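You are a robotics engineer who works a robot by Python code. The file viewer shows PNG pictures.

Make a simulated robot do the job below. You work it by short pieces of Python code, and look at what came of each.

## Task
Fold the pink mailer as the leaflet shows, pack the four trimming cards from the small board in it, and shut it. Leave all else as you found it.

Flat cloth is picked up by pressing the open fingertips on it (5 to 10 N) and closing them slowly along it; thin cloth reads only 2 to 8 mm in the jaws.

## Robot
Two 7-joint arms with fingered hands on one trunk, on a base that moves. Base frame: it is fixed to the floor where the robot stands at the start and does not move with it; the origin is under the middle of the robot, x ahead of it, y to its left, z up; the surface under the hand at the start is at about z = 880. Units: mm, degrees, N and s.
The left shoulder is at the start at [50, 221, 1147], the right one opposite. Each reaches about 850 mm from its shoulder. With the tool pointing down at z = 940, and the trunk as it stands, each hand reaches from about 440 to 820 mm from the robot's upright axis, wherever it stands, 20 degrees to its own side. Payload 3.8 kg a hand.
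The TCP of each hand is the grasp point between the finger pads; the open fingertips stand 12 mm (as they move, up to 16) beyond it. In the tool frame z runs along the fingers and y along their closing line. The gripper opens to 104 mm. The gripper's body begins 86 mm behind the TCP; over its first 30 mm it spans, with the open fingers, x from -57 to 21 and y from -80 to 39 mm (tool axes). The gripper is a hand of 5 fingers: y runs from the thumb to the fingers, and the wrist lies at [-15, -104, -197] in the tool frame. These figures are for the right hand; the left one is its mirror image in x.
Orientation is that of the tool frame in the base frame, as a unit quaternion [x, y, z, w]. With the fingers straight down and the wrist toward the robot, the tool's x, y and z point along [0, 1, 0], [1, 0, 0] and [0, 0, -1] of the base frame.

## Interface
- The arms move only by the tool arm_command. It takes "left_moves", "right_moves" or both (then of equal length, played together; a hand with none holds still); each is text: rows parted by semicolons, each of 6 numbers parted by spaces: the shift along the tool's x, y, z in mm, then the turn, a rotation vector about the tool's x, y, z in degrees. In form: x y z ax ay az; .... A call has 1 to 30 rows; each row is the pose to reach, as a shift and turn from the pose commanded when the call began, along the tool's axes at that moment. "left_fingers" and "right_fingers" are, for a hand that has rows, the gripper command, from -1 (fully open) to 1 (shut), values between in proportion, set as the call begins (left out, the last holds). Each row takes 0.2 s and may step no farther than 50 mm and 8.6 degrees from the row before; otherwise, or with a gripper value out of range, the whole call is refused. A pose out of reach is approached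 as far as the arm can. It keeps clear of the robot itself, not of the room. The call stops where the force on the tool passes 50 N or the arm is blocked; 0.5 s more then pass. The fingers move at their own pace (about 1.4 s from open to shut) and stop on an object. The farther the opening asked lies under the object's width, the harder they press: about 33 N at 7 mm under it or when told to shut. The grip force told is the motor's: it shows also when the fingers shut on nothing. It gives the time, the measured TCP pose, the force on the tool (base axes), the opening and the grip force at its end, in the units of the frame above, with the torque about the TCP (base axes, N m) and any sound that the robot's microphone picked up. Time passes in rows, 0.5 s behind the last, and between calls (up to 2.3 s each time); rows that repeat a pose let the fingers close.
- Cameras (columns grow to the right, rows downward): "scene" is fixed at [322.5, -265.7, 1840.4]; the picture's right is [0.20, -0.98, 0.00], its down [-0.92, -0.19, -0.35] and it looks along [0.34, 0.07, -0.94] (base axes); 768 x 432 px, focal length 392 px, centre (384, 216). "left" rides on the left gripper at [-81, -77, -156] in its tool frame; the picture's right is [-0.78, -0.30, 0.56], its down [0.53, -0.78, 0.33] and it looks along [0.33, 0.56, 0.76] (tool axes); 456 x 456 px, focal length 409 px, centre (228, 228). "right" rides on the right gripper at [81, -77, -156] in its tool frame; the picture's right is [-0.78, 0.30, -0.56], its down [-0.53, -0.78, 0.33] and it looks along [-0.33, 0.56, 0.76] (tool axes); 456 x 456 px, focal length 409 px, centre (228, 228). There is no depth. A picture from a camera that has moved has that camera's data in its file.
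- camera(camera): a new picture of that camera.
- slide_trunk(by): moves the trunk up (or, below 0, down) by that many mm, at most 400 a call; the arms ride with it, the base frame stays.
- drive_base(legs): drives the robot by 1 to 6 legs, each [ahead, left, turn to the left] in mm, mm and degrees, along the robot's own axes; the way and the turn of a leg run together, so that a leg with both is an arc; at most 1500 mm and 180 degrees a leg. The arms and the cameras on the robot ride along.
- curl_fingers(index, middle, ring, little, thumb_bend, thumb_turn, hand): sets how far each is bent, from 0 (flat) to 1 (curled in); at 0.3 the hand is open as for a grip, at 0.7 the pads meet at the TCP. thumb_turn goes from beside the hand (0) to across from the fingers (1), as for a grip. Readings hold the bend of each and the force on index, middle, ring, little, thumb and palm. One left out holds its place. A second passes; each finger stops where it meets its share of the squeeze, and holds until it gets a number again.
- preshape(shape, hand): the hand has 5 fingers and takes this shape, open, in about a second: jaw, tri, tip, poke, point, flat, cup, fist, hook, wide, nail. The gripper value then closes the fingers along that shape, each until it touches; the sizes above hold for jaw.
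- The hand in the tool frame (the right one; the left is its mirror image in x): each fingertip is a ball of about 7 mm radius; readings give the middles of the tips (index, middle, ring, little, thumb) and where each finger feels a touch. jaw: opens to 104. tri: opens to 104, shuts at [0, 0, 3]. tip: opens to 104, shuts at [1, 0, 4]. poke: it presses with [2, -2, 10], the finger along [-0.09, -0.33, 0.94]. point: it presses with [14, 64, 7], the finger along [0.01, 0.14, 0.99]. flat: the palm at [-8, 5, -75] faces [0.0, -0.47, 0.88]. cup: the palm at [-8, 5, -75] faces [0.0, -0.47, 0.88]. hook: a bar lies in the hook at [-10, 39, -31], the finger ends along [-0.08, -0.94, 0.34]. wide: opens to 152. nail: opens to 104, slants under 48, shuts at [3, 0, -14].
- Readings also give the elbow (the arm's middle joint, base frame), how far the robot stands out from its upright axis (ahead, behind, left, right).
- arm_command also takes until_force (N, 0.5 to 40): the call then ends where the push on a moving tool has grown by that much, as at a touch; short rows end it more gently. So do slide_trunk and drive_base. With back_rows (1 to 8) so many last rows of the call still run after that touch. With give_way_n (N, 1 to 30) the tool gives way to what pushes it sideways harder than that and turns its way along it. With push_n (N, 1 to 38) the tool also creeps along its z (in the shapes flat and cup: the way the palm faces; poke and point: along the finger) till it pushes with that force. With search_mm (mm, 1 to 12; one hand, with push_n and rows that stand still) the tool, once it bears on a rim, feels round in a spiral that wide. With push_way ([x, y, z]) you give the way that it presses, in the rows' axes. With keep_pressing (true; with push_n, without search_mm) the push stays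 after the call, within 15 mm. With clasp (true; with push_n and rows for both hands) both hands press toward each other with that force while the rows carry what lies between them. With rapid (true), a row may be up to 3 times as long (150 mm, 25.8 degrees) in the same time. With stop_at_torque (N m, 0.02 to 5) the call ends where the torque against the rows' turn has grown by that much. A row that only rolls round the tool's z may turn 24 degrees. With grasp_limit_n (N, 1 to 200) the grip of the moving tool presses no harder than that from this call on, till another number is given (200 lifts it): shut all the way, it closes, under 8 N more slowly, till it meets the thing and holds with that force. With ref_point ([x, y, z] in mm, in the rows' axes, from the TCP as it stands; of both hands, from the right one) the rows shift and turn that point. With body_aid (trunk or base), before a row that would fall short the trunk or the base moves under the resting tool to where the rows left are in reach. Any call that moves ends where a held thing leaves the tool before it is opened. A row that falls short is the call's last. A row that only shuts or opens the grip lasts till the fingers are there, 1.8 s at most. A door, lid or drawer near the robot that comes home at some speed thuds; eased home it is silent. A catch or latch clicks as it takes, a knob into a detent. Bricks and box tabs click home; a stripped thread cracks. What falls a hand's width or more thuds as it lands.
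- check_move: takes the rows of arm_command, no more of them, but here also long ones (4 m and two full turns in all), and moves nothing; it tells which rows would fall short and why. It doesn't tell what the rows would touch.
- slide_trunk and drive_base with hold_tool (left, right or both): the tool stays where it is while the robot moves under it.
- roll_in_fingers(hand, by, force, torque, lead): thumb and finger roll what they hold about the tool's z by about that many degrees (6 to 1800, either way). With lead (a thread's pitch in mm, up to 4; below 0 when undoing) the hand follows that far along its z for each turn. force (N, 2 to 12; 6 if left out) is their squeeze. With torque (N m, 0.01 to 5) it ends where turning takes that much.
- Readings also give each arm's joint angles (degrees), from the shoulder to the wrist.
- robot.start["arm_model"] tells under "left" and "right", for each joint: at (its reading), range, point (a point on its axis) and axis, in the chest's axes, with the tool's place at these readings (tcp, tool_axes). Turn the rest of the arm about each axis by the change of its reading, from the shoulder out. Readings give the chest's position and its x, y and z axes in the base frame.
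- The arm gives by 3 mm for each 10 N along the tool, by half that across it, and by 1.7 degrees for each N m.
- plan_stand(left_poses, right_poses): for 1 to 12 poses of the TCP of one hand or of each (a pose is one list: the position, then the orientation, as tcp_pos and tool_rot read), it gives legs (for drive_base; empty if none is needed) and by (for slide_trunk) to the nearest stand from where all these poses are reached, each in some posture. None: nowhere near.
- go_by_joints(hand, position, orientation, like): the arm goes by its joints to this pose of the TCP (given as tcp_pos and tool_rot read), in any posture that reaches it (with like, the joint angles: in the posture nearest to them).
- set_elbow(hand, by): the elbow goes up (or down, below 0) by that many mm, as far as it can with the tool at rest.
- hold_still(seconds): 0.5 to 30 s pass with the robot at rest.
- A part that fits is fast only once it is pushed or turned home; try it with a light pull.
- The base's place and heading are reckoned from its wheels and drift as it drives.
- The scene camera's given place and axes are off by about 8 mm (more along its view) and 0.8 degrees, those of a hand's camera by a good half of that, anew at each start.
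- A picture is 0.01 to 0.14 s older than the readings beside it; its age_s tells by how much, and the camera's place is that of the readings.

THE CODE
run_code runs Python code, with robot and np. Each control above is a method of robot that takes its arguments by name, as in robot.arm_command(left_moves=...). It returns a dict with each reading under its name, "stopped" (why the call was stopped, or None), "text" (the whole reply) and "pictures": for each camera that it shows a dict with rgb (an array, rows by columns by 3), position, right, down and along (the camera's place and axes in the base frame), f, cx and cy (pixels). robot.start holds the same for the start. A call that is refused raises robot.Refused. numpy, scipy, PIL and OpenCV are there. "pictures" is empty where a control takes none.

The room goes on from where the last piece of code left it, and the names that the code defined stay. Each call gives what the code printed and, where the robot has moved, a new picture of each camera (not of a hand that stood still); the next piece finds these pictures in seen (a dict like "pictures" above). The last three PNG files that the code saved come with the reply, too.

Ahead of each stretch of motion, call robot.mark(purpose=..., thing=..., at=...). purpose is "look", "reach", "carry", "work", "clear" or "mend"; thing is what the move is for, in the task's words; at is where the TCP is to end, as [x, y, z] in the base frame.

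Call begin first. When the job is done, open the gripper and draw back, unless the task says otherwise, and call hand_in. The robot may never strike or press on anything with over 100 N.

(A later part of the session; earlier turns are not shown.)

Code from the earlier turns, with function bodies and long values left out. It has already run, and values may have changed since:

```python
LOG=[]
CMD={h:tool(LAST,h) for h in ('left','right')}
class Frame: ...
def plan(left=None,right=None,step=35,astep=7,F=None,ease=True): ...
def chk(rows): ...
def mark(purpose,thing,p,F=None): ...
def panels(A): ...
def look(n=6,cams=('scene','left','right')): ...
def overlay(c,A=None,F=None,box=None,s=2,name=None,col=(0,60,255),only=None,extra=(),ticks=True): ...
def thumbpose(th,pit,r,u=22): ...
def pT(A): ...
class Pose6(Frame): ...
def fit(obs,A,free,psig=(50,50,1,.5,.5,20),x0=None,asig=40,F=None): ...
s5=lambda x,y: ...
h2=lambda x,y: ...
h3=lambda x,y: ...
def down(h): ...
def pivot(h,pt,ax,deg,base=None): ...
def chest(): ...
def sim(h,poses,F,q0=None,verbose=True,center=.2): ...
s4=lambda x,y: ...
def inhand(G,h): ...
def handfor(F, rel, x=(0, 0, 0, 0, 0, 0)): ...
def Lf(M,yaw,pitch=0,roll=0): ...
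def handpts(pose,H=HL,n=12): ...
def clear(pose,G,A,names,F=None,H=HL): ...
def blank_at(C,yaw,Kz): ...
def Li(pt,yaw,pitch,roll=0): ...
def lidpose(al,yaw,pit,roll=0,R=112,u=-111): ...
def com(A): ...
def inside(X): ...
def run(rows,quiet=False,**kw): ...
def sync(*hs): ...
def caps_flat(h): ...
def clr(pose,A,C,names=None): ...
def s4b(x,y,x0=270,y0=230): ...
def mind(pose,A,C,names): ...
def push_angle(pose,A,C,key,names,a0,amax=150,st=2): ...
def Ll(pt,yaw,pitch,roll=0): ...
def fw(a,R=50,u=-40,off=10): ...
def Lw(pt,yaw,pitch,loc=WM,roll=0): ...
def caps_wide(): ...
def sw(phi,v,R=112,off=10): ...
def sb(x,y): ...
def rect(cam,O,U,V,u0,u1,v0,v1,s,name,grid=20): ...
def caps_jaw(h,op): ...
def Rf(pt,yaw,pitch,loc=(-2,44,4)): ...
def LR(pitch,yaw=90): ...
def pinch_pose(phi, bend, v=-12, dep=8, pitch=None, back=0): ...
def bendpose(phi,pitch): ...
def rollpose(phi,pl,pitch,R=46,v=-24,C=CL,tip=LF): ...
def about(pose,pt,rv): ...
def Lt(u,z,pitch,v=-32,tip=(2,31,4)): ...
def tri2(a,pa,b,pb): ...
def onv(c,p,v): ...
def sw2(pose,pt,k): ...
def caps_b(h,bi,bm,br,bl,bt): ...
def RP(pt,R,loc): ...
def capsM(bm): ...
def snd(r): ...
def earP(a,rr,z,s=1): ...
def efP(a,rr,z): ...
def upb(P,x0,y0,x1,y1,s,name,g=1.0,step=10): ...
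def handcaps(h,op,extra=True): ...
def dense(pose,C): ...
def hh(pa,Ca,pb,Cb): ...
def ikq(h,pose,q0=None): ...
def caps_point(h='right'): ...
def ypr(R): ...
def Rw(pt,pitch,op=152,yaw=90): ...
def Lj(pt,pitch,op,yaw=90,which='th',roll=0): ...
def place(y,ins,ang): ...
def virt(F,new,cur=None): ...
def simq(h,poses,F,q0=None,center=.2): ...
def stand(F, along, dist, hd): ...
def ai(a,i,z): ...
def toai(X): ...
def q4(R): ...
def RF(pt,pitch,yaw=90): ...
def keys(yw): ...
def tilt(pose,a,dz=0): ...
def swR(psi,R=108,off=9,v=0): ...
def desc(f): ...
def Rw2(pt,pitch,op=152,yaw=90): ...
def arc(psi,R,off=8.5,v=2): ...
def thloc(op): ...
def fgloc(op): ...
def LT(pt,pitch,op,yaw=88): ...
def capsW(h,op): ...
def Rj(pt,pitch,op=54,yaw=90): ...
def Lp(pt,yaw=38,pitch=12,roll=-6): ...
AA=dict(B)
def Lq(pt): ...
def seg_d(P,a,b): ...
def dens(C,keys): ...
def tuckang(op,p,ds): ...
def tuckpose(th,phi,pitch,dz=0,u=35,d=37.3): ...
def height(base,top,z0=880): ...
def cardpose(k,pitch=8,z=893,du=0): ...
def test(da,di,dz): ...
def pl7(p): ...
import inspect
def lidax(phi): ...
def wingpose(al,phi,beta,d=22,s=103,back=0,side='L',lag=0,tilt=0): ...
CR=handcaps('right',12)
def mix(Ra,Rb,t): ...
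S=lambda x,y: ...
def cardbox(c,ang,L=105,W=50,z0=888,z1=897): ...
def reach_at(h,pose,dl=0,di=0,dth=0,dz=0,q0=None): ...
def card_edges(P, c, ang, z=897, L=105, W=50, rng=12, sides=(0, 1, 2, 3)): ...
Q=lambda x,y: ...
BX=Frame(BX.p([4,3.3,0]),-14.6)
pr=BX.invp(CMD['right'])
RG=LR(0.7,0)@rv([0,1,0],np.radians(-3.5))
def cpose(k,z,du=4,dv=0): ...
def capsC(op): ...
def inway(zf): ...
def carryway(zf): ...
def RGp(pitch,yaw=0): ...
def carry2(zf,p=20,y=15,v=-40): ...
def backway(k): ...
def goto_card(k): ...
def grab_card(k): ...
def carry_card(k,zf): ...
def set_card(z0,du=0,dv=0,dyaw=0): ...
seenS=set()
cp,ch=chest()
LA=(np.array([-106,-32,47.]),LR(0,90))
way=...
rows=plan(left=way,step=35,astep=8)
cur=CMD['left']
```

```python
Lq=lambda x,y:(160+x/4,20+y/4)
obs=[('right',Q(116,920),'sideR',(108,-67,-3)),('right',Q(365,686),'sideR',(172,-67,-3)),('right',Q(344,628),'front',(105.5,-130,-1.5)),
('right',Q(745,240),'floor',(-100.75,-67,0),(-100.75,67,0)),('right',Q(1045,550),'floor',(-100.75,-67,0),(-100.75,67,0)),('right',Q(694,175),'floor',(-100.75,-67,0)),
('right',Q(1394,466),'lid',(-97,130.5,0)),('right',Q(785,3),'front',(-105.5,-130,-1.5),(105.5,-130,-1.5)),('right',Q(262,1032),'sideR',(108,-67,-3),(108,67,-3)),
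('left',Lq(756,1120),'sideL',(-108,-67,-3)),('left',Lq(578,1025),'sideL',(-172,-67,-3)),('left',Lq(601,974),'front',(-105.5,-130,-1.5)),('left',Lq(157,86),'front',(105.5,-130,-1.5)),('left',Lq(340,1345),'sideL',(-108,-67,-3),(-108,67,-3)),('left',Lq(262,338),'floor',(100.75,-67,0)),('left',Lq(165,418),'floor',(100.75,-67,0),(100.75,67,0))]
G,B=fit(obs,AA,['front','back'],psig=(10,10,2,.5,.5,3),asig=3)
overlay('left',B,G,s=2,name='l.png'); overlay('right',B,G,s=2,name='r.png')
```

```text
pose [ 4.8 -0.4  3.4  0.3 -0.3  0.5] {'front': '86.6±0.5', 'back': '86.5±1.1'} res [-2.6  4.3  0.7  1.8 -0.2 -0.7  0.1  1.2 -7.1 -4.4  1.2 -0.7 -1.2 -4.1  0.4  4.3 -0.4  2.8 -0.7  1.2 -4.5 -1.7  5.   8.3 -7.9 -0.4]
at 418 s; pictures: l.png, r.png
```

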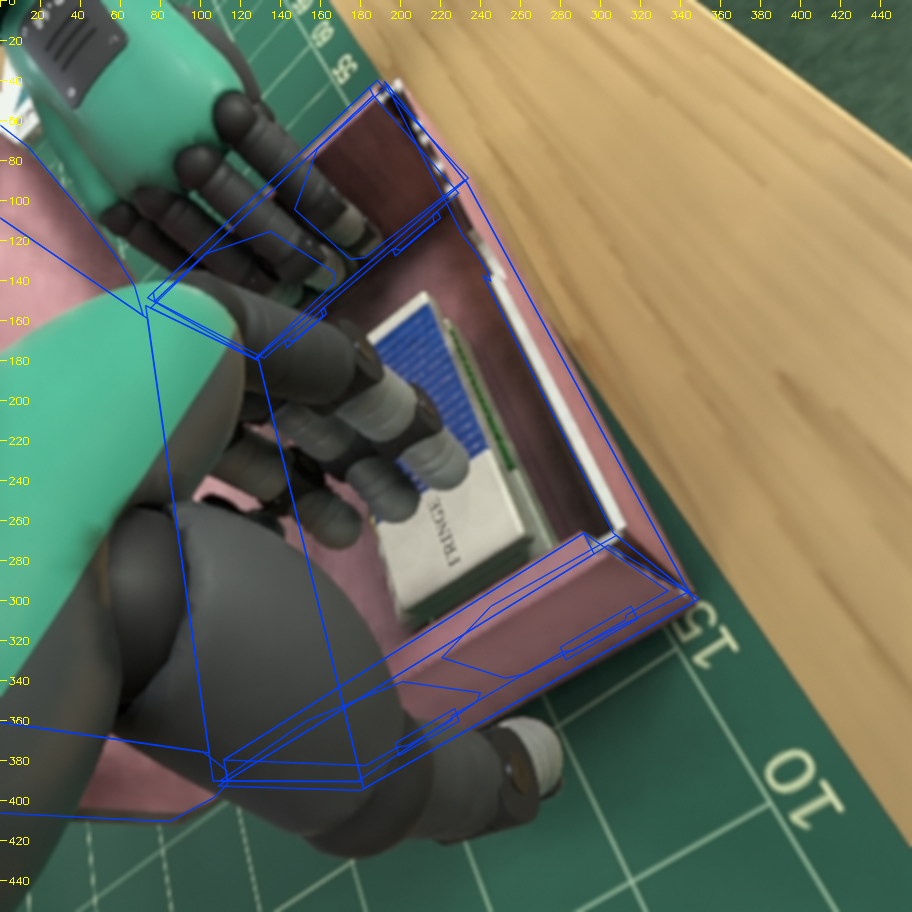

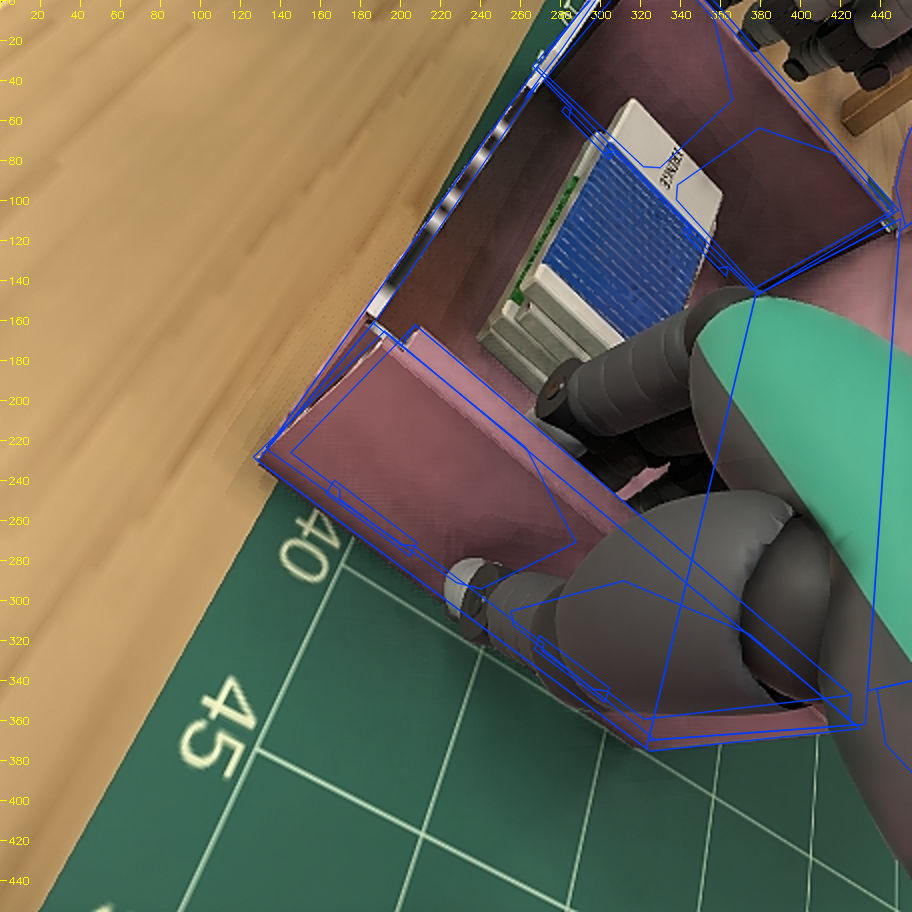

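```python
BX=Frame(BX.p([4,-0.4,1.5]),-14.25); pr=BX.invp(CMD['right']); AA.update(front=86.5,back=86.5)
LA=(np.array([-106,-37,46.]),LR(0,90))
rows=plan(left=[(np.array([-107,-38,68.]),LA[1]),LA],step=18)
mark('reach','left wall of the pink mailer',LA[0])
r=run(rows,left_fingers=1-2*28/104)
if not r['stopped']:
    r=run({'left':[CMD['left']]},left_fingers=1,grasp_limit_n=25); snd(r)
```

```text
t 418.9 stopped: None | chest z 1172.0 | robot [136.3, 332.0, -14.7]
   right_touch [[4.8, 17.9, 3.8], [-10.7, 15.1, 2.3], [-27.9, 13.4, -1.6], None, [-1.7, 6.8, 1.3]]
  left tcp(box) [-105.2  -37.    44.4] err [ 0.8  0.  -1.6] 0.6 F(box) [-0.6  0.  -0.7] T [ 0.02 -0.01 -0.01] open 28.3 ff [0.0, 0.0, 0.0, 0.0, 0.1, 0.1]
     q [71, 18, -58, 76, 85, -77, -42] tips [[-84, -43, 40], [-84, -26, 40], [-83, -10, 45], [-81, 5, 56], [-127, -37, 42]]
  right tcp(box) [117.4 -13.3  23.6] err [0.  0.  1.8] 0.1 F(box) [0.3 0.5 0.4] T [-0.03  0.01  0.04] open 12.3 ff [16.2, 5.7, 4.5, 0.0, 26.4, 0.0]
     q [69, 42, -50, 62, 99, -93, -82] tips [[97, -20, 20], [96, -4, 20], [97, 13, 24], [71, 25, 36], [114, -14, 23]]
t 420.4 stopped: None | chest z 1172.0 | robot [136.3, 332.0, -14.7]
   left_mean force [-0.25, -1.25, 0.16]
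   left_touch [[-6.0, 4.9, 3.8], [11.6, 5.2, 3.1], [26.8, 4.9, -0.3], [42.4, 5.3, -12.1], [-0.3, -4.6, 2.4]]
   right_mean force [0.04, 0.99, 0.02]
   right_touch [[5.7, 17.1, 4.1], [-11.6, 15.8, 2.6], [-28.2, 13.7, -0.7], None, [-0.7, 6.4, 1.0]]
  left tcp(box) [-104.7  -37.2   44.3] err [ 1.3 -0.2 -1.7] 0.8 F(box) [ 2.4 -0.9  0.1] T [ 0.05  0.   -0.22] open 7.5 ff [11.6, 5.1, 3.3, 3.0, 20.9, 0.0]
     q [71, 18, -58, 76, 85, -77, -43] tips [[-96, -43, 41], [-94, -27, 42], [-93, -10, 44], [-95, 6, 57], [-114, -37, 42]]
  right tcp(box) [116.9 -13.1  23.7] err [-0.6  0.2  1.9] 0.0 F(box) [-2.4 -0.2 -0.2] T [-0.02  0.03  0.07] open 12.3 ff [16.9, 6.1, 4.7, 0.0, 25.9, 0.1]
     q [69, 42, -50, 62, 99, -93, -82] tips [[96, -20, 21], [96, -4, 20], [96, 13, 24], [71, 25, 36], [114, -13, 23]]
at 420 s; pictures: scene, left
```

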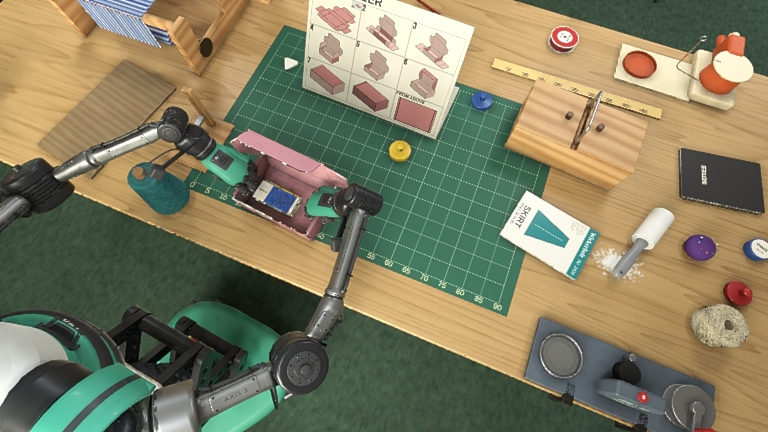

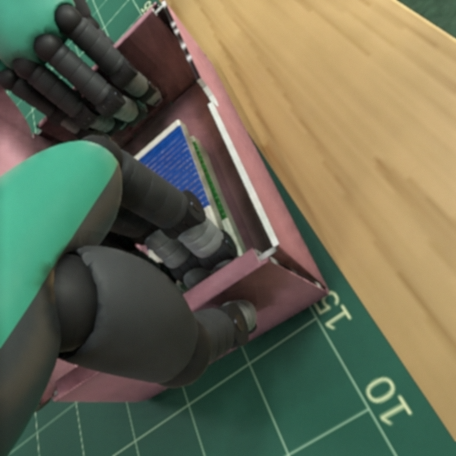

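```python
AA.update(wingR=5,lid=10)
preR=wingpose(5,84,38,back=50,d=23,s=100,side='R')
way=[(np.array([114,-16,78.]),pr[1]),(np.array([150,-22,140.]),mix(pr[1],preR[1],.3)),(np.array([185,22,195.]),mix(pr[1],preR[1],.75)),preR]
rows=plan(right=way,step=30,astep=7.5); cur=CMD['right']; rows['right']=[(cur[0]+[0,0,2.],cur[1])]+rows['right']
for p in rows['right']:
    p=BX.invp(p); C=handcaps('right',46); print(p[0].round(),[(k,mind(p,AA,C,[k])[0]) for k in ['tuck','lid','wingR','back','front','topR']])
sim('right',way,BX); chk(rows)
```

```text
[117. -13.  24.] [('tuck', 45.0), ('lid', 22.0), ('wingR', 12.0), ('back', 36.0), ('front', 36.0), ('topR', 15.0)]
[116. -14.  36.] [('tuck', 36.0), ('lid', 21.0), ('wingR', 13.0), ('back', 37.0), ('front', 36.0), ('topR', 19.0)]
[114. -15.  65.] [('tuck', 17.0), ('lid', 19.0), ('wingR', 17.0), ('back', 42.0), ('front', 38.0), ('topR', 10.0)]
[117. -18.  94.] [('tuck', 3.0), ('lid', 18.0), ('wingR', 17.0), ('back', 58.0), ('front', 46.0), ('topR', 21.0)]
[125. -20. 110.] [('tuck', 13.0), ('lid', 18.0), ('wingR', 15.0), ('back', 69.0), ('front', 58.0), ('topR', 34.0)]
[134. -22. 121.] [('tuck', 21.0), ('lid', 16.0), ('wingR', 13.0), ('back', 76.0), ('front', 68.0), ('topR', 45.0)]
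[142. -23. 129.] [('tuck', 24.0), ('lid', 15.0), ('wingR', 9.0), ('back', 83.0), ('front', 78.0), ('topR', 55.0)]
[149. -22. 139.] [('tuck', 29.0), ('lid', 23.0), ('wingR', 4.0), ('back', 90.0), ('front', 90.0), ('topR', 66.0)]
[156. -19. 149.] [('tuck', 33.0), ('lid', 34.0), ('wingR', 3.0), ('back', 99.0), ('front', 104.0), ('topR', 80.0)]
[164. -14. 161.] [('tuck', 33.0), ('lid', 42.0), ('wingR', 8.0), ('back', 109.0), ('front', 118.0), ('topR', 94.0)]
[172.  -8. 172.] [('tuck', 42.0), ('lid', 49.0), ('wingR', 12.0), ('back', 119.0), ('front', 130.0), ('topR', 107.0)]
[178.  -0. 181.] [('tuck', 51.0), ('lid', 53.0), ('wingR', 21.0), ('back', 129.0), ('front', 141.0), ('topR', 120.0)]
[183.   8. 189.] [('tuck', 60.0), ('lid', 60.0), ('wingR', 26.0), ('back', 137.0), ('front', 150.0), ('topR', 130.0)]
[185.  16. 194.] [('tuck', 67.0), ('lid', 65.0), ('wingR', 29.0), ('back', 142.0), ('front', 156.0), ('topR', 136.0)]
[185.  23. 195.] [('tuck', 69.0), ('lid', 66.0), ('wingR', 30.0), ('back', 143.0), ('front', 157.0), ('topR', 137.0)]
[181.  31. 195.] [('tuck', 69.0), ('lid', 65.0), ('wingR', 30.0), ('back', 141.0), ('front', 157.0), ('topR', 135.0)]
[175.  41. 195.] [('tuck', 67.0), ('lid', 63.0), ('wingR', 30.0), ('back', 138.0), ('front', 158.0), ('topR', 132.0)]
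[167.  51. 195.] [('tuck', 65.0), ('lid', 61.0), ('wingR', 31.0), ('back', 133.0), ('front', 160.0), ('topR', 128.0)]
[162.  56. 195.] [('tuck', 61.0), ('lid', 60.0), ('wingR', 29.0), ('back', 130.0), ('front', 161.0), ('topR', 126.0)]
  e0 m21 [77, 45, -57, 65, 106, -94, -77] reach 555 elbow [ 266. -311.  224.]
  e0 m25 [75, 54, -50, 65, 118, -90, -54] reach 554 elbow [ 299. -342.  231.]
  e0 m40 [63, 56, -28, 68, 112, -75, -12] reach 548 elbow [ 310. -367.  206.]
  e0 m57 [52, 56, -22, 80, 98, -58, 21] reach 512 elbow [ 311. -384.  182.]
19 rows: every row is in reach
at 420 s; pictures: scene
```

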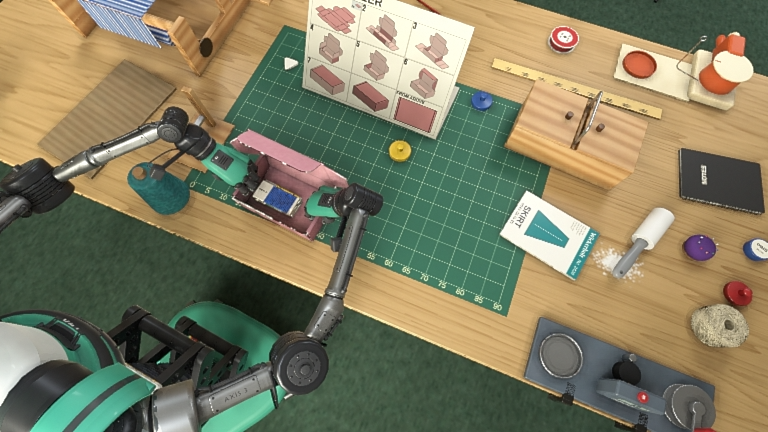

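```python
way=[(np.array([115,-32,78.]),pr[1]),(np.array([158,-40,135.]),mix(pr[1],preR[1],.3)),(np.array([188,14,192.]),mix(pr[1],preR[1],.75)),preR]
rows=plan(right=way,step=32,astep=8); cur=CMD['right']; rows['right']=[(cur[0]+[0,0,2.],cur[1])]+rows['right']
cl=[[mind(BX.invp(p),AA,handcaps('right',46),[k])[0] for k in ['tuck','lid','wingR','front','topR']] for p in rows['right']]; print(np.min(cl,0),np.argmin(cl,0))
if np.min(cl)>=8 and chk(rows):
    mark('reach','right lid wing of the pink mailer',preR[0])
    r=run(rows,right_fingers=1-2*46/104); snd(r)
    look(4); overlay('right',AA,s=2,name='r.png',only=['lid','wing','tuck','side','back']); overlay('scene',AA,box=(180,80,420,260),s=5,name='s.png')
```

```text
[15. 22. 12. 26. 10.] [3 0 0 2 2]
18 rows: every row is in reach
t 424.7 stopped: None | chest z 1172.2 | robot [136.3, 332.0, -14.7]
   left_touch [[-6.6, 6.0, 3.8], [10.4, 3.7, 3.6], [27.1, 2.9, -0.5], [43.0, 2.1, -12.1], [-0.7, -4.0, 1.9]]
  left tcp(box) [-105.3  -37.2   44.4] err [ 0.7 -0.2 -1.6] 0.5 F(box) [ 0.3 -0.  -0.4] T [-0.01 -0.02 -0.06] open 5.3 ff [13.1, 5.7, 2.0, 1.0, 22.0, 0.1]
     q [71, 18, -58, 76, 85, -77, -42] tips [[-94, -43, 41], [-96, -26, 41], [-97, -11, 44], [-98, 5, 57], [-114, -38, 43]]
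  right tcp(box) [161.8  55.5 196.2] err [-0.3 -0.2  1. ] 0.6 F(box) [ 0.4  0.4 -0.5] T [-0.01  0.01  0.01] open 46.4 ff [0.0, 0.1, 0.0, 0.0, 0.0, 0.0]
     q [62, 64, -40, 80, 111, -50, 18] tips [[157, 85, 202], [168, 86, 189], [181, 86, 178], [201, 88, 173], [157, 25, 191]]
at 425 s; pictures: scene, right, r.png, s.png
```

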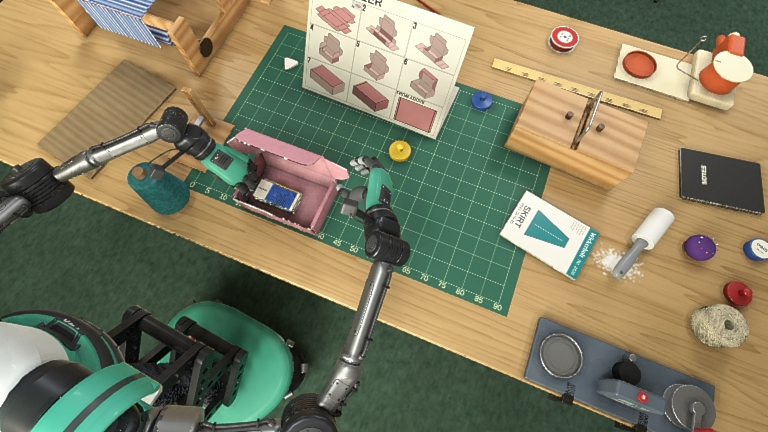

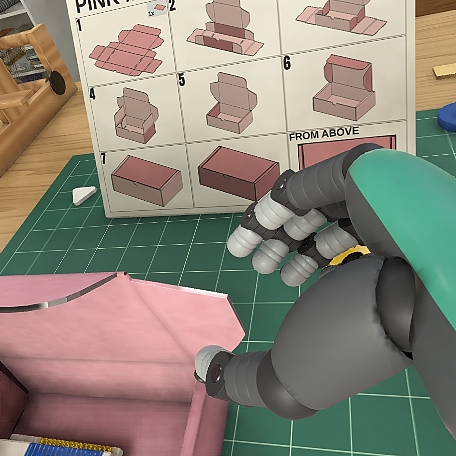

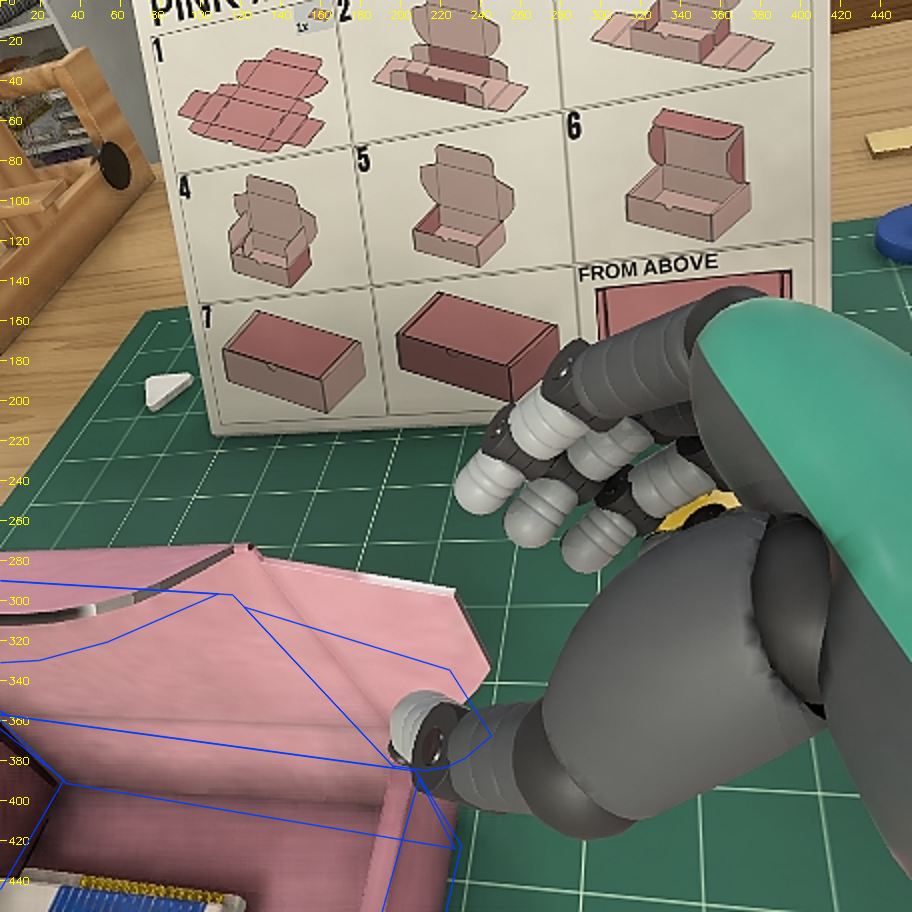

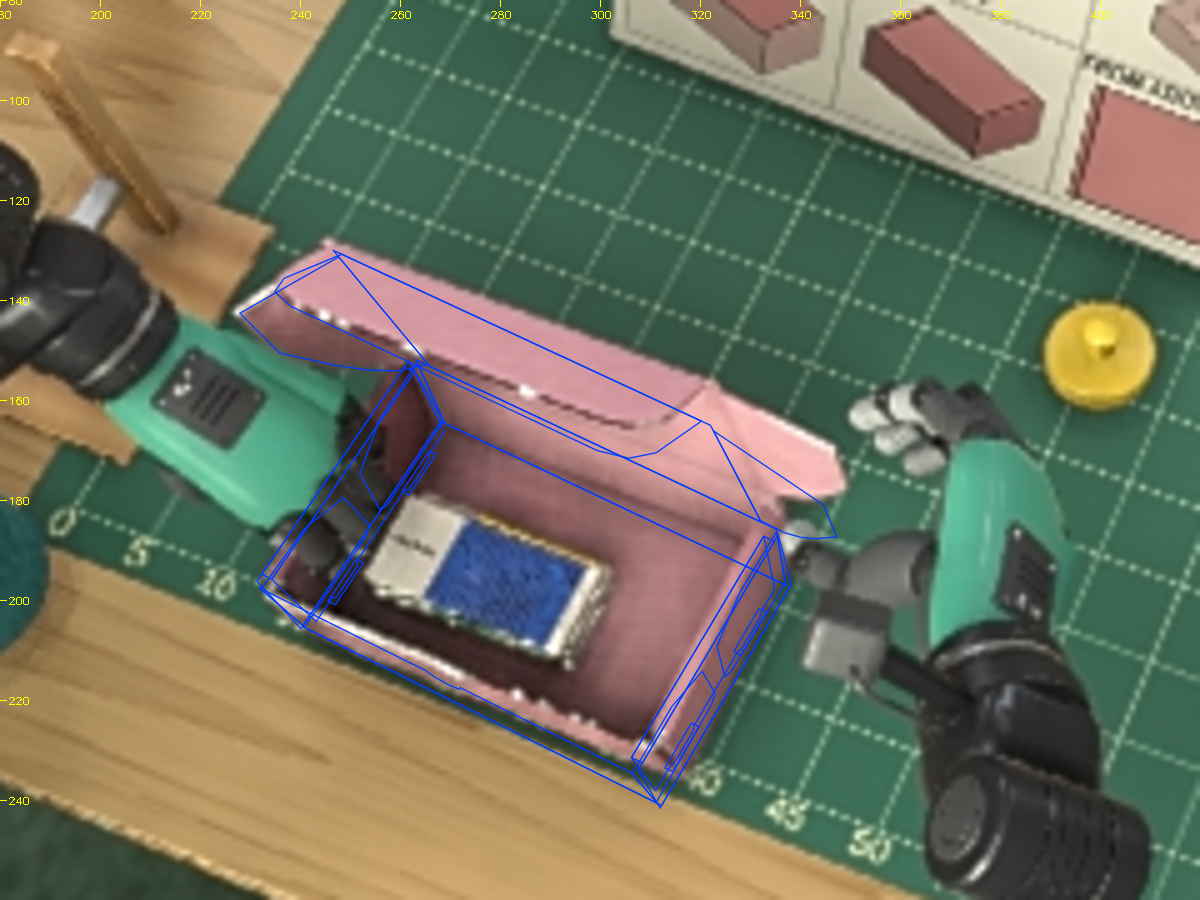

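```python
look(6)
overlay('left',None,box=(120,0,380,360),s=4,name='l.png')
overlay('right',None,box=(0,250,280,456),s=5,name='r.png')
```

```text
at 425 s; pictures: l.png, r.png
```

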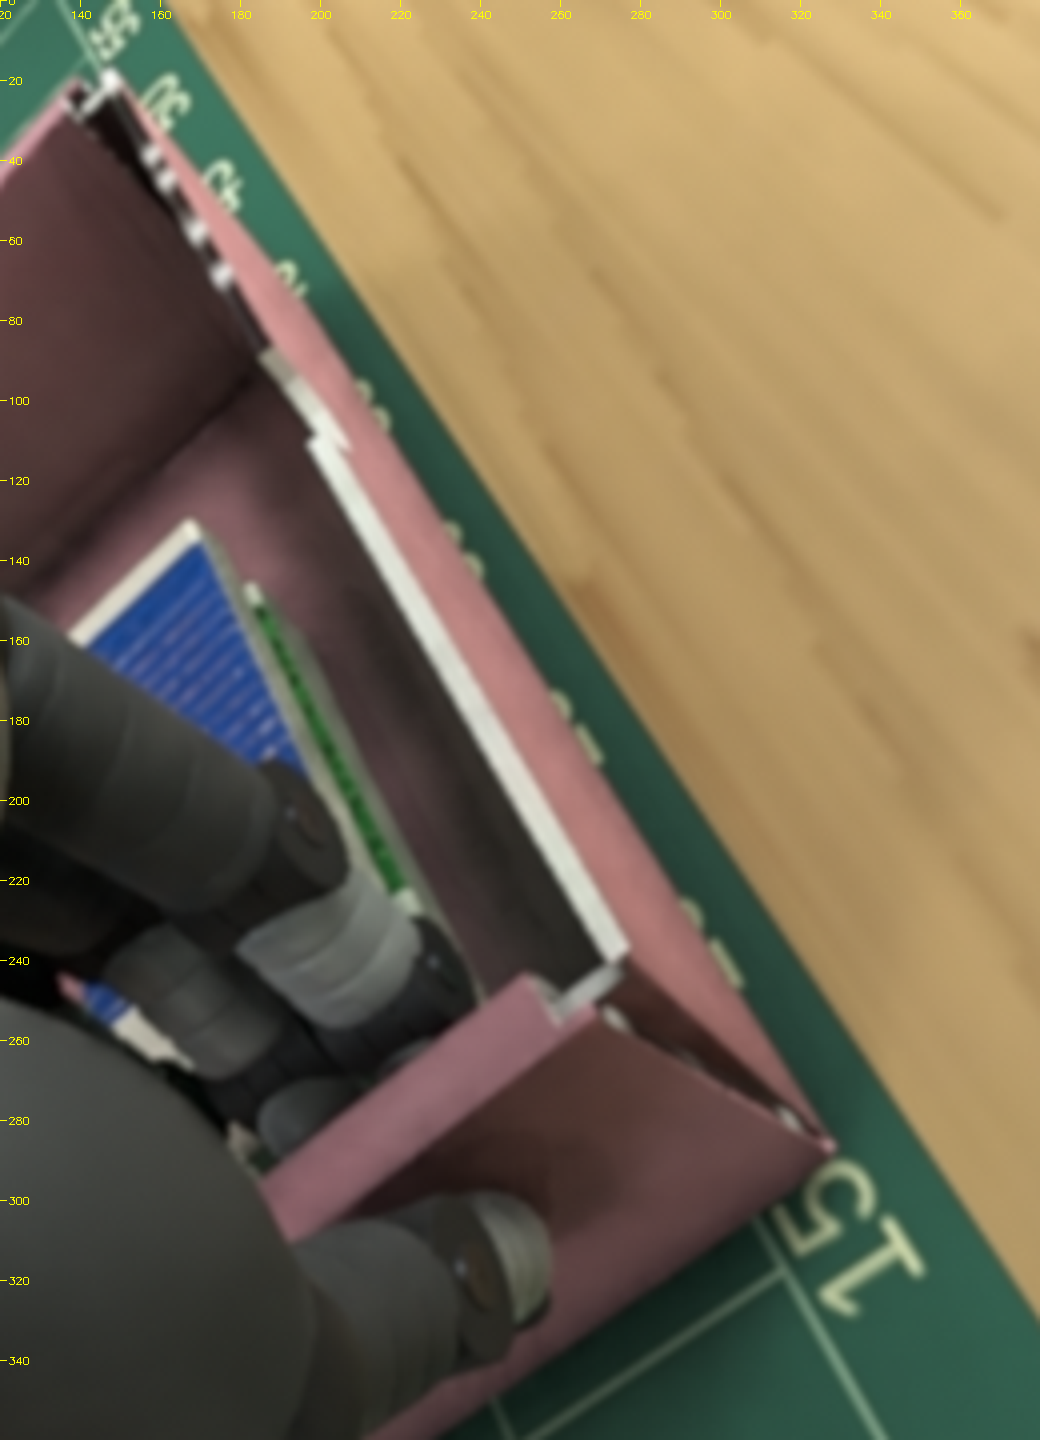

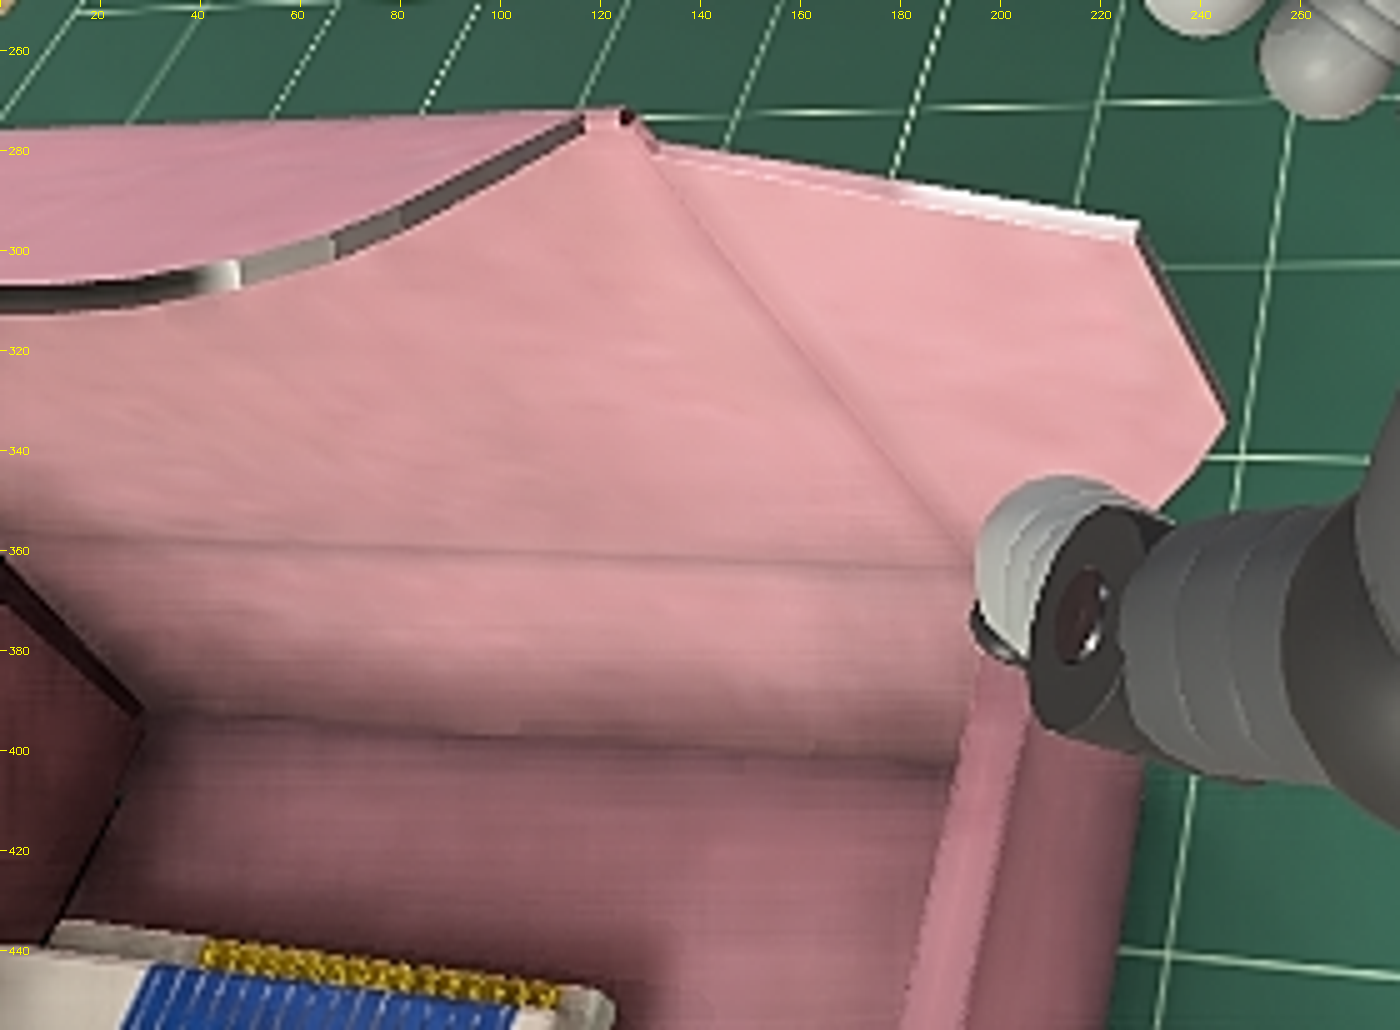

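```python
Lq=lambda x,y:(120+x/4,y/4); Rq=lambda x,y:(x/5,250+y/5)
obs=[('left',Lq(836,1150),'sideL',(-108,-67,-3)),('left',Lq(594,1015),'sideL',(-172,-67,-3)),('left',Lq(619,953),'front',(-105.5,-130,-1.5)),('left',Lq(111,76),'front',(105.5,-130,-1.5)),('left',Lq(380,1436),'sideL',(-108,-67,-3),(-108,67,-3)),('left',Lq(256,372),'floor',(100.75,-67,0)),('left',Lq(60,560),'floor',(100.75,-67,0),(100.75,67,0)),
('right',Rq(145,713),'floor',(-100.75,67,0)),('right',Rq(900,766),'floor',(-100,67,0),(100,67,0)),('right',Rq(50,535),'lid',(-97,130.5,0),(97,130.5,0)),('right',Rq(940,568),'lid',(-97,130.5,0),(97,130.5,0)),
('right',Rq(622,124),'lid',(97,260.5,0)),('right',Rq(1134,243),'wingR',(151.5,236,0)),('right',Rq(1224,424),'wingR',(151.5,191,0)),('right',Rq(652,152),'wingR',(97,254,0)),('right',Rq(240,286),'tuck',(87,313,0)),('right',Rq(1110,1020),'sideR',(108,-67,-3),(108,67,-3)),
('scene',S(833,447),'wingR',(151.5,236,-1.5)),('scene',S(845,486),'wingR',(151.5,191,-1.5)),('scene',S(712,382),'lid',(97,260.5,-3)),('scene',S(328,240),'lid',(-97,260.5,-3)),('scene',S(238,311),'wingL',(-151.5,236,-1.5)),('scene',S(630,427),'tuck',(75,318,-1.5))]
G,B=fit(obs,AA,['front','back','lid','wingR','wingL','tuck'],psig=(20,20,2,.5,.5,10),asig=10)
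overlay('right',B,G,s=2,name='r.png'); overlay('scene',B,G,box=(180,80,420,260),s=5,name='s.png')
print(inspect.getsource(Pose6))
```

```text
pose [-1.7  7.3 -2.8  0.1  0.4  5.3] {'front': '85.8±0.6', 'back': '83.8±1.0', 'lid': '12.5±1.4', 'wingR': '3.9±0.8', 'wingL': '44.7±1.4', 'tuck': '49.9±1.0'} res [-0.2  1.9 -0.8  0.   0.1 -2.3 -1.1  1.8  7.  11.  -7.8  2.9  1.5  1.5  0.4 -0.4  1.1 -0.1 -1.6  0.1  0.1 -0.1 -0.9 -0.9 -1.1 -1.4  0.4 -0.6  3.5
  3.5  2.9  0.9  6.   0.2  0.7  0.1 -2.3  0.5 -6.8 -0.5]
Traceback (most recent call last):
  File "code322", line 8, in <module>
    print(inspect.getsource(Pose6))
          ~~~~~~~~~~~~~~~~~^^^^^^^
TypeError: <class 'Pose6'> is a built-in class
at 425 s; pictures: r.png, s.png
```

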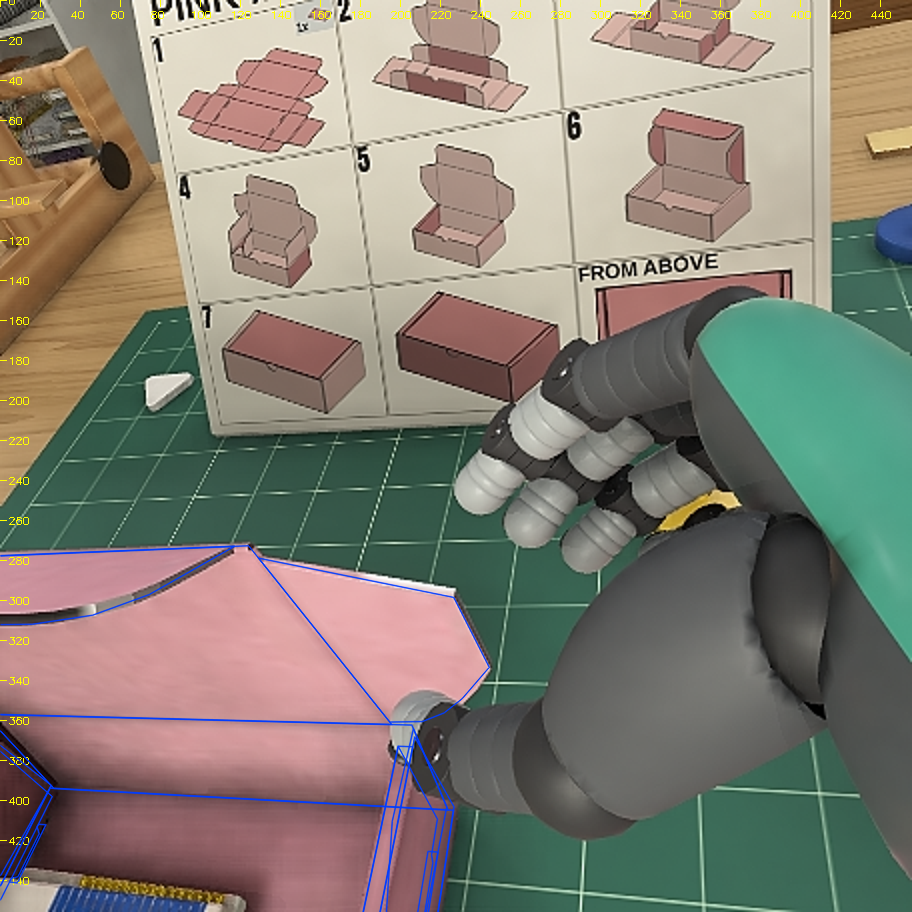

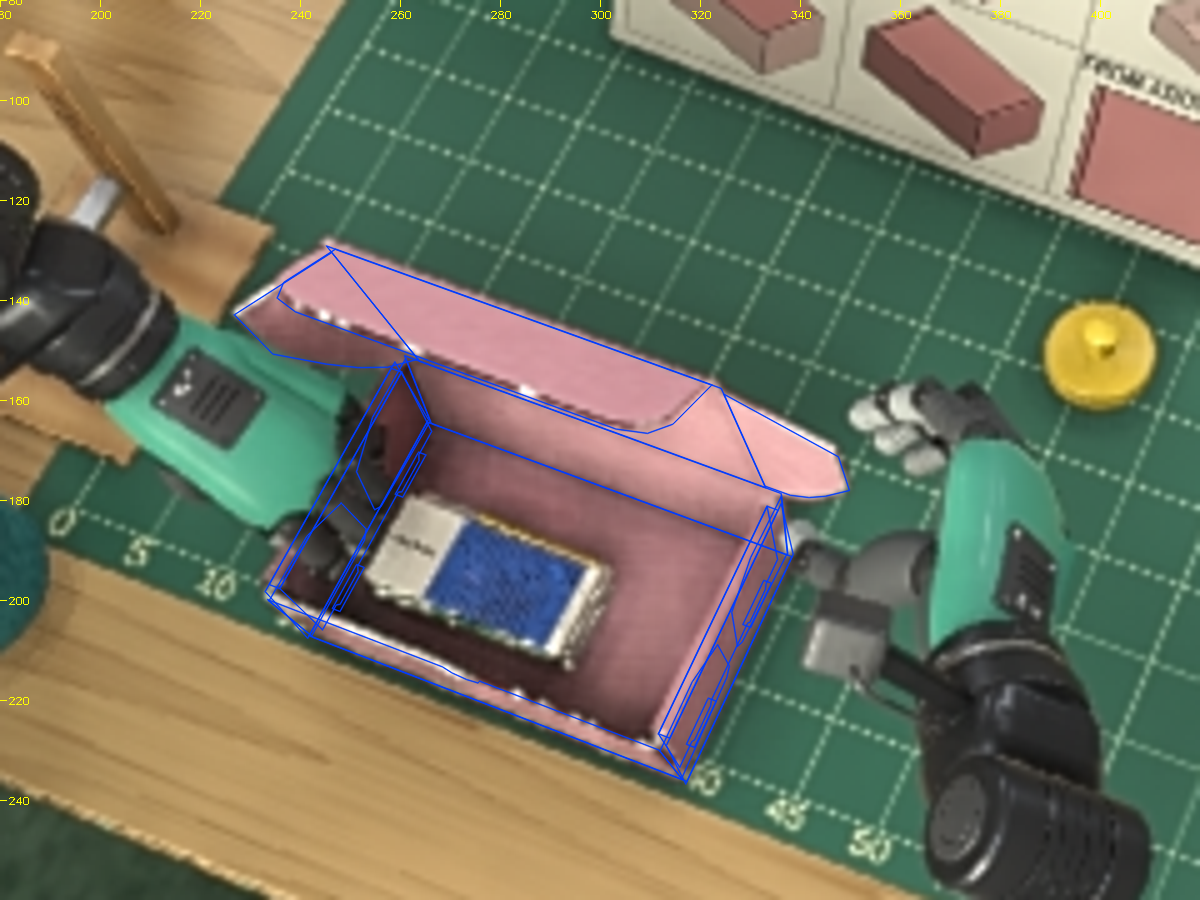

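```python
BX=Frame(BX.p([-1.7,7.5,-1.8]),-14.25+5.2); AA.update(front=86,back=85,lid=11.3,wingR=4,wingL=45,tuck=49)
g0=wingpose(4,84,36,d=23,s=100,side='R')
print(BX.invp(CMD['right'])[0])
rows=plan(right=[wingpose(4,84,38,d=23,s=100,back=28,side='R'),g0],step=20)
print([mind(BX.invp(p),AA,handcaps('right',40),['wingR','lid'])[0] for p in rows['right']])
mark('reach','right lid wing of the pink mailer',g0[0])
r=run(rows,right_fingers=1-2*36/104)
if not r['stopped']:
    r=run({'right':[CMD['right']]},right_fingers=1); snd(r)
look(3); overlay('right',AA,s=2,name='r.png',only=['lid','wing','tuck'])
```

```text
[167.43  33.1  196.97]
[21.0, 18.0, 17.0, 15.0, 17.0]
t 426.2 stopped: None | chest z 1172.2 | robot [136.3, 332.0, -14.7]
   left_touch [[-3.4, 5.8, 3.9], [10.5, 3.4, 2.6], [27.6, 2.3, -0.2], [42.6, -0.2, -13.4], [1.9, -3.8, 2.0]]
  left tcp(box) [-107.1  -34.8   46.2] err [ 0.8  0.  -1.6] 0.4 F(box) [0.6 0.6 0.1] T [ 0.01 -0.04  0.  ] open 5.2 ff [15.0, 5.5, 0.8, 0.3, 21.3, 0.0]
     q [71, 18, -58, 76, 85, -77, -42] tips [[-97, -38, 42], [-97, -25, 43], [-97, -8, 46], [-97, 7, 60], [-116, -33, 44]]
  right tcp(box) [120.7  61.9 165.2] err [-2.2 -0.8  0.3] 0.2 F(box) [ 0.6 -0.2  0.3] T [ 0.01  0.02 -0.01] open 34.9 ff [0.1, 0.0, 0.1, 0.0, 0.1, 0.1]
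     q [64, 53, -41, 71, 111, -53, 11] tips [[116, 87, 170], [126, 88, 156], [138, 89, 147], [158, 90, 140], [116, 37, 161]]
t 428.7 stopped: None | chest z 1172.3 | robot [136.3, 331.9, -14.7]
   left_mean force [0.02, 0.38, 0.09]
   left_touch [[-8.6, 5.9, 4.0], [11.0, 3.5, 2.8], [27.4, 3.3, -0.1], [41.9, 1.4, -12.3], [-0.9, -5.0, 2.3]]
   right_mean force [0.11, -0.41, 0.12]
   right_touch [[5.3, 0.9, 4.9], [-11.2, 1.2, 2.6], [-26.2, 0.8, -0.3], None, [0.4, -1.7, 1.7]]
  left tcp(box) [-107.1  -35.1   46.4] err [ 0.8 -0.3 -1.4] 0.4 F(box) [-1.5 -0.   0.4] T [ 0.02 -0.03  0.05] open 4.4 ff [14.9, 4.6, 1.1, 1.0, 22.9, 0.0]
     q [72, 18, -58, 76, 84, -77, -42] tips [[-97, -45, 42], [-96, -24, 44], [-97, -8, 46], [-98, 7, 59], [-115, -36, 44]]
  right tcp(box) [123.   62.5 166.2] err [ 0.1 -0.3  1.3] 0.2 F(box) [2.3 0.5 0.8] T [ 0.1   0.04 -0.03] open 0.1 ff [21.4, 4.7, 4.6, 0.0, 29.8, 0.0]
     q [64, 53, -41, 71, 111, -53, 11] tips [[116, 68, 168], [128, 69, 157], [139, 70, 145], [158, 65, 138], [121, 56, 165]]
at 429 s; pictures: scene, right, r.png
```

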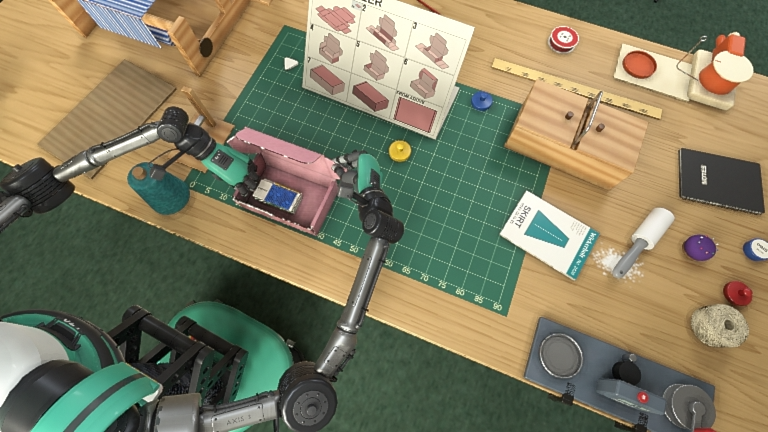

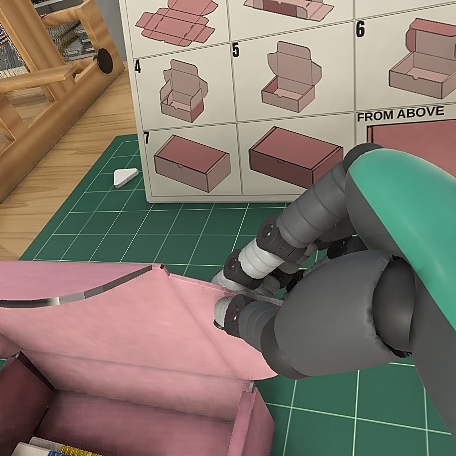

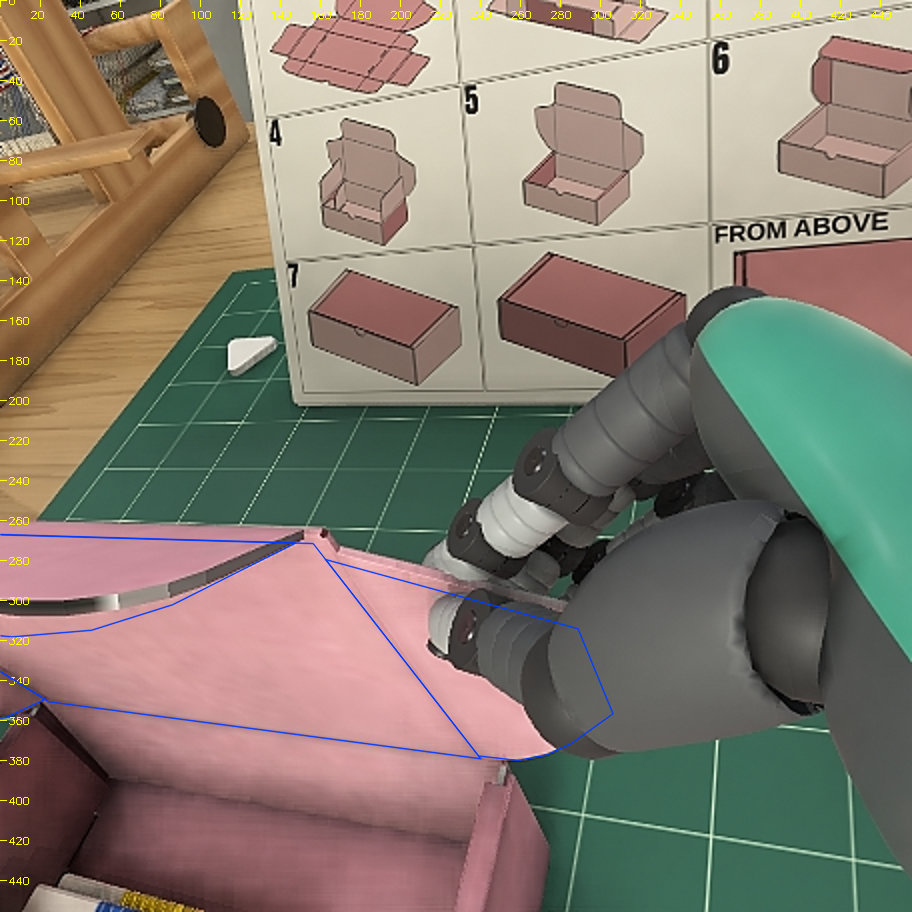

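```python
way=[wingpose(a,np.interp(a,[4,100],[84,85]),36,d=23,s=100,side='R') for a in (20,36,52,68,84,100)]
rows=plan(right=way,step=20,astep=7.5)
print(hh(way[-1],handcaps('right',3),BX.invp(CMD['left']),handcaps('left',8)))
if chk(rows):
    mark('work','right lid wing of the pink mailer',way[-1][0])
    r=run(rows); snd(r); print(BX.inv(np.array(r['right_elbow'])).round())
    look(3); A2={**AA,'wingR':100,'lid':10}
    overlay('right',A2,s=2,name='r.png',only=['lid','wing','tuck','back','side']); overlay('scene',A2,box=(180,80,420,260),s=5,name='s.png',only=['lid','wing','tuck','floor'])
```

```text
(78, 'w', 'b1')
14 rows: every row is in reach
t 432.1 stopped: None | chest z 1172.3 | robot [136.3, 332.0, -14.7]
   left_touch [[-9.0, 6.6, 3.7], [10.4, 3.6, 2.4], [26.8, 1.7, 1.3], [43.3, -0.2, -11.8], [0.4, -5.4, 2.3]]
   right_touch [[6.0, -0.1, 4.3], [-11.9, 2.0, 2.2], [-28.2, 3.7, -1.2], None, [-0.4, -2.3, 2.8]]
  left tcp(box) [-108.2  -35.2   47.9] err [-0.3 -0.3  0.1] 0.3 F(box) [-0.1  1.5  0.6] T [ 0.04 -0.05  0.13] open 4.0 ff [16.0, 3.9, 2.0, 0.5, 21.8, 0.1]
     q [71, 18, -58, 76, 84, -77, -42] tips [[-100, -44, 44], [-99, -25, 45], [-100, -8, 47], [-99, 7, 60], [-118, -34, 46]]
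  right tcp(box) [ 93.6  40.2 165.7] err [-0.4  1.   2.9] 0.6 F(box) [-2.  -0.3  2.6] T [-0.06 -0.12  0.12] open 0.1 ff [18.7, 6.7, 6.3, 0.0, 32.9, 0.1]
     q [62, 33, -53, 105, -6, -109, 146] tips [[99, 47, 169], [100, 35, 156], [99, 25, 143], [90, 7, 135], [88, 43, 165]]
[ 188. -333.  151.]
at 432 s; pictures: scene, right, r.png, s.png
```

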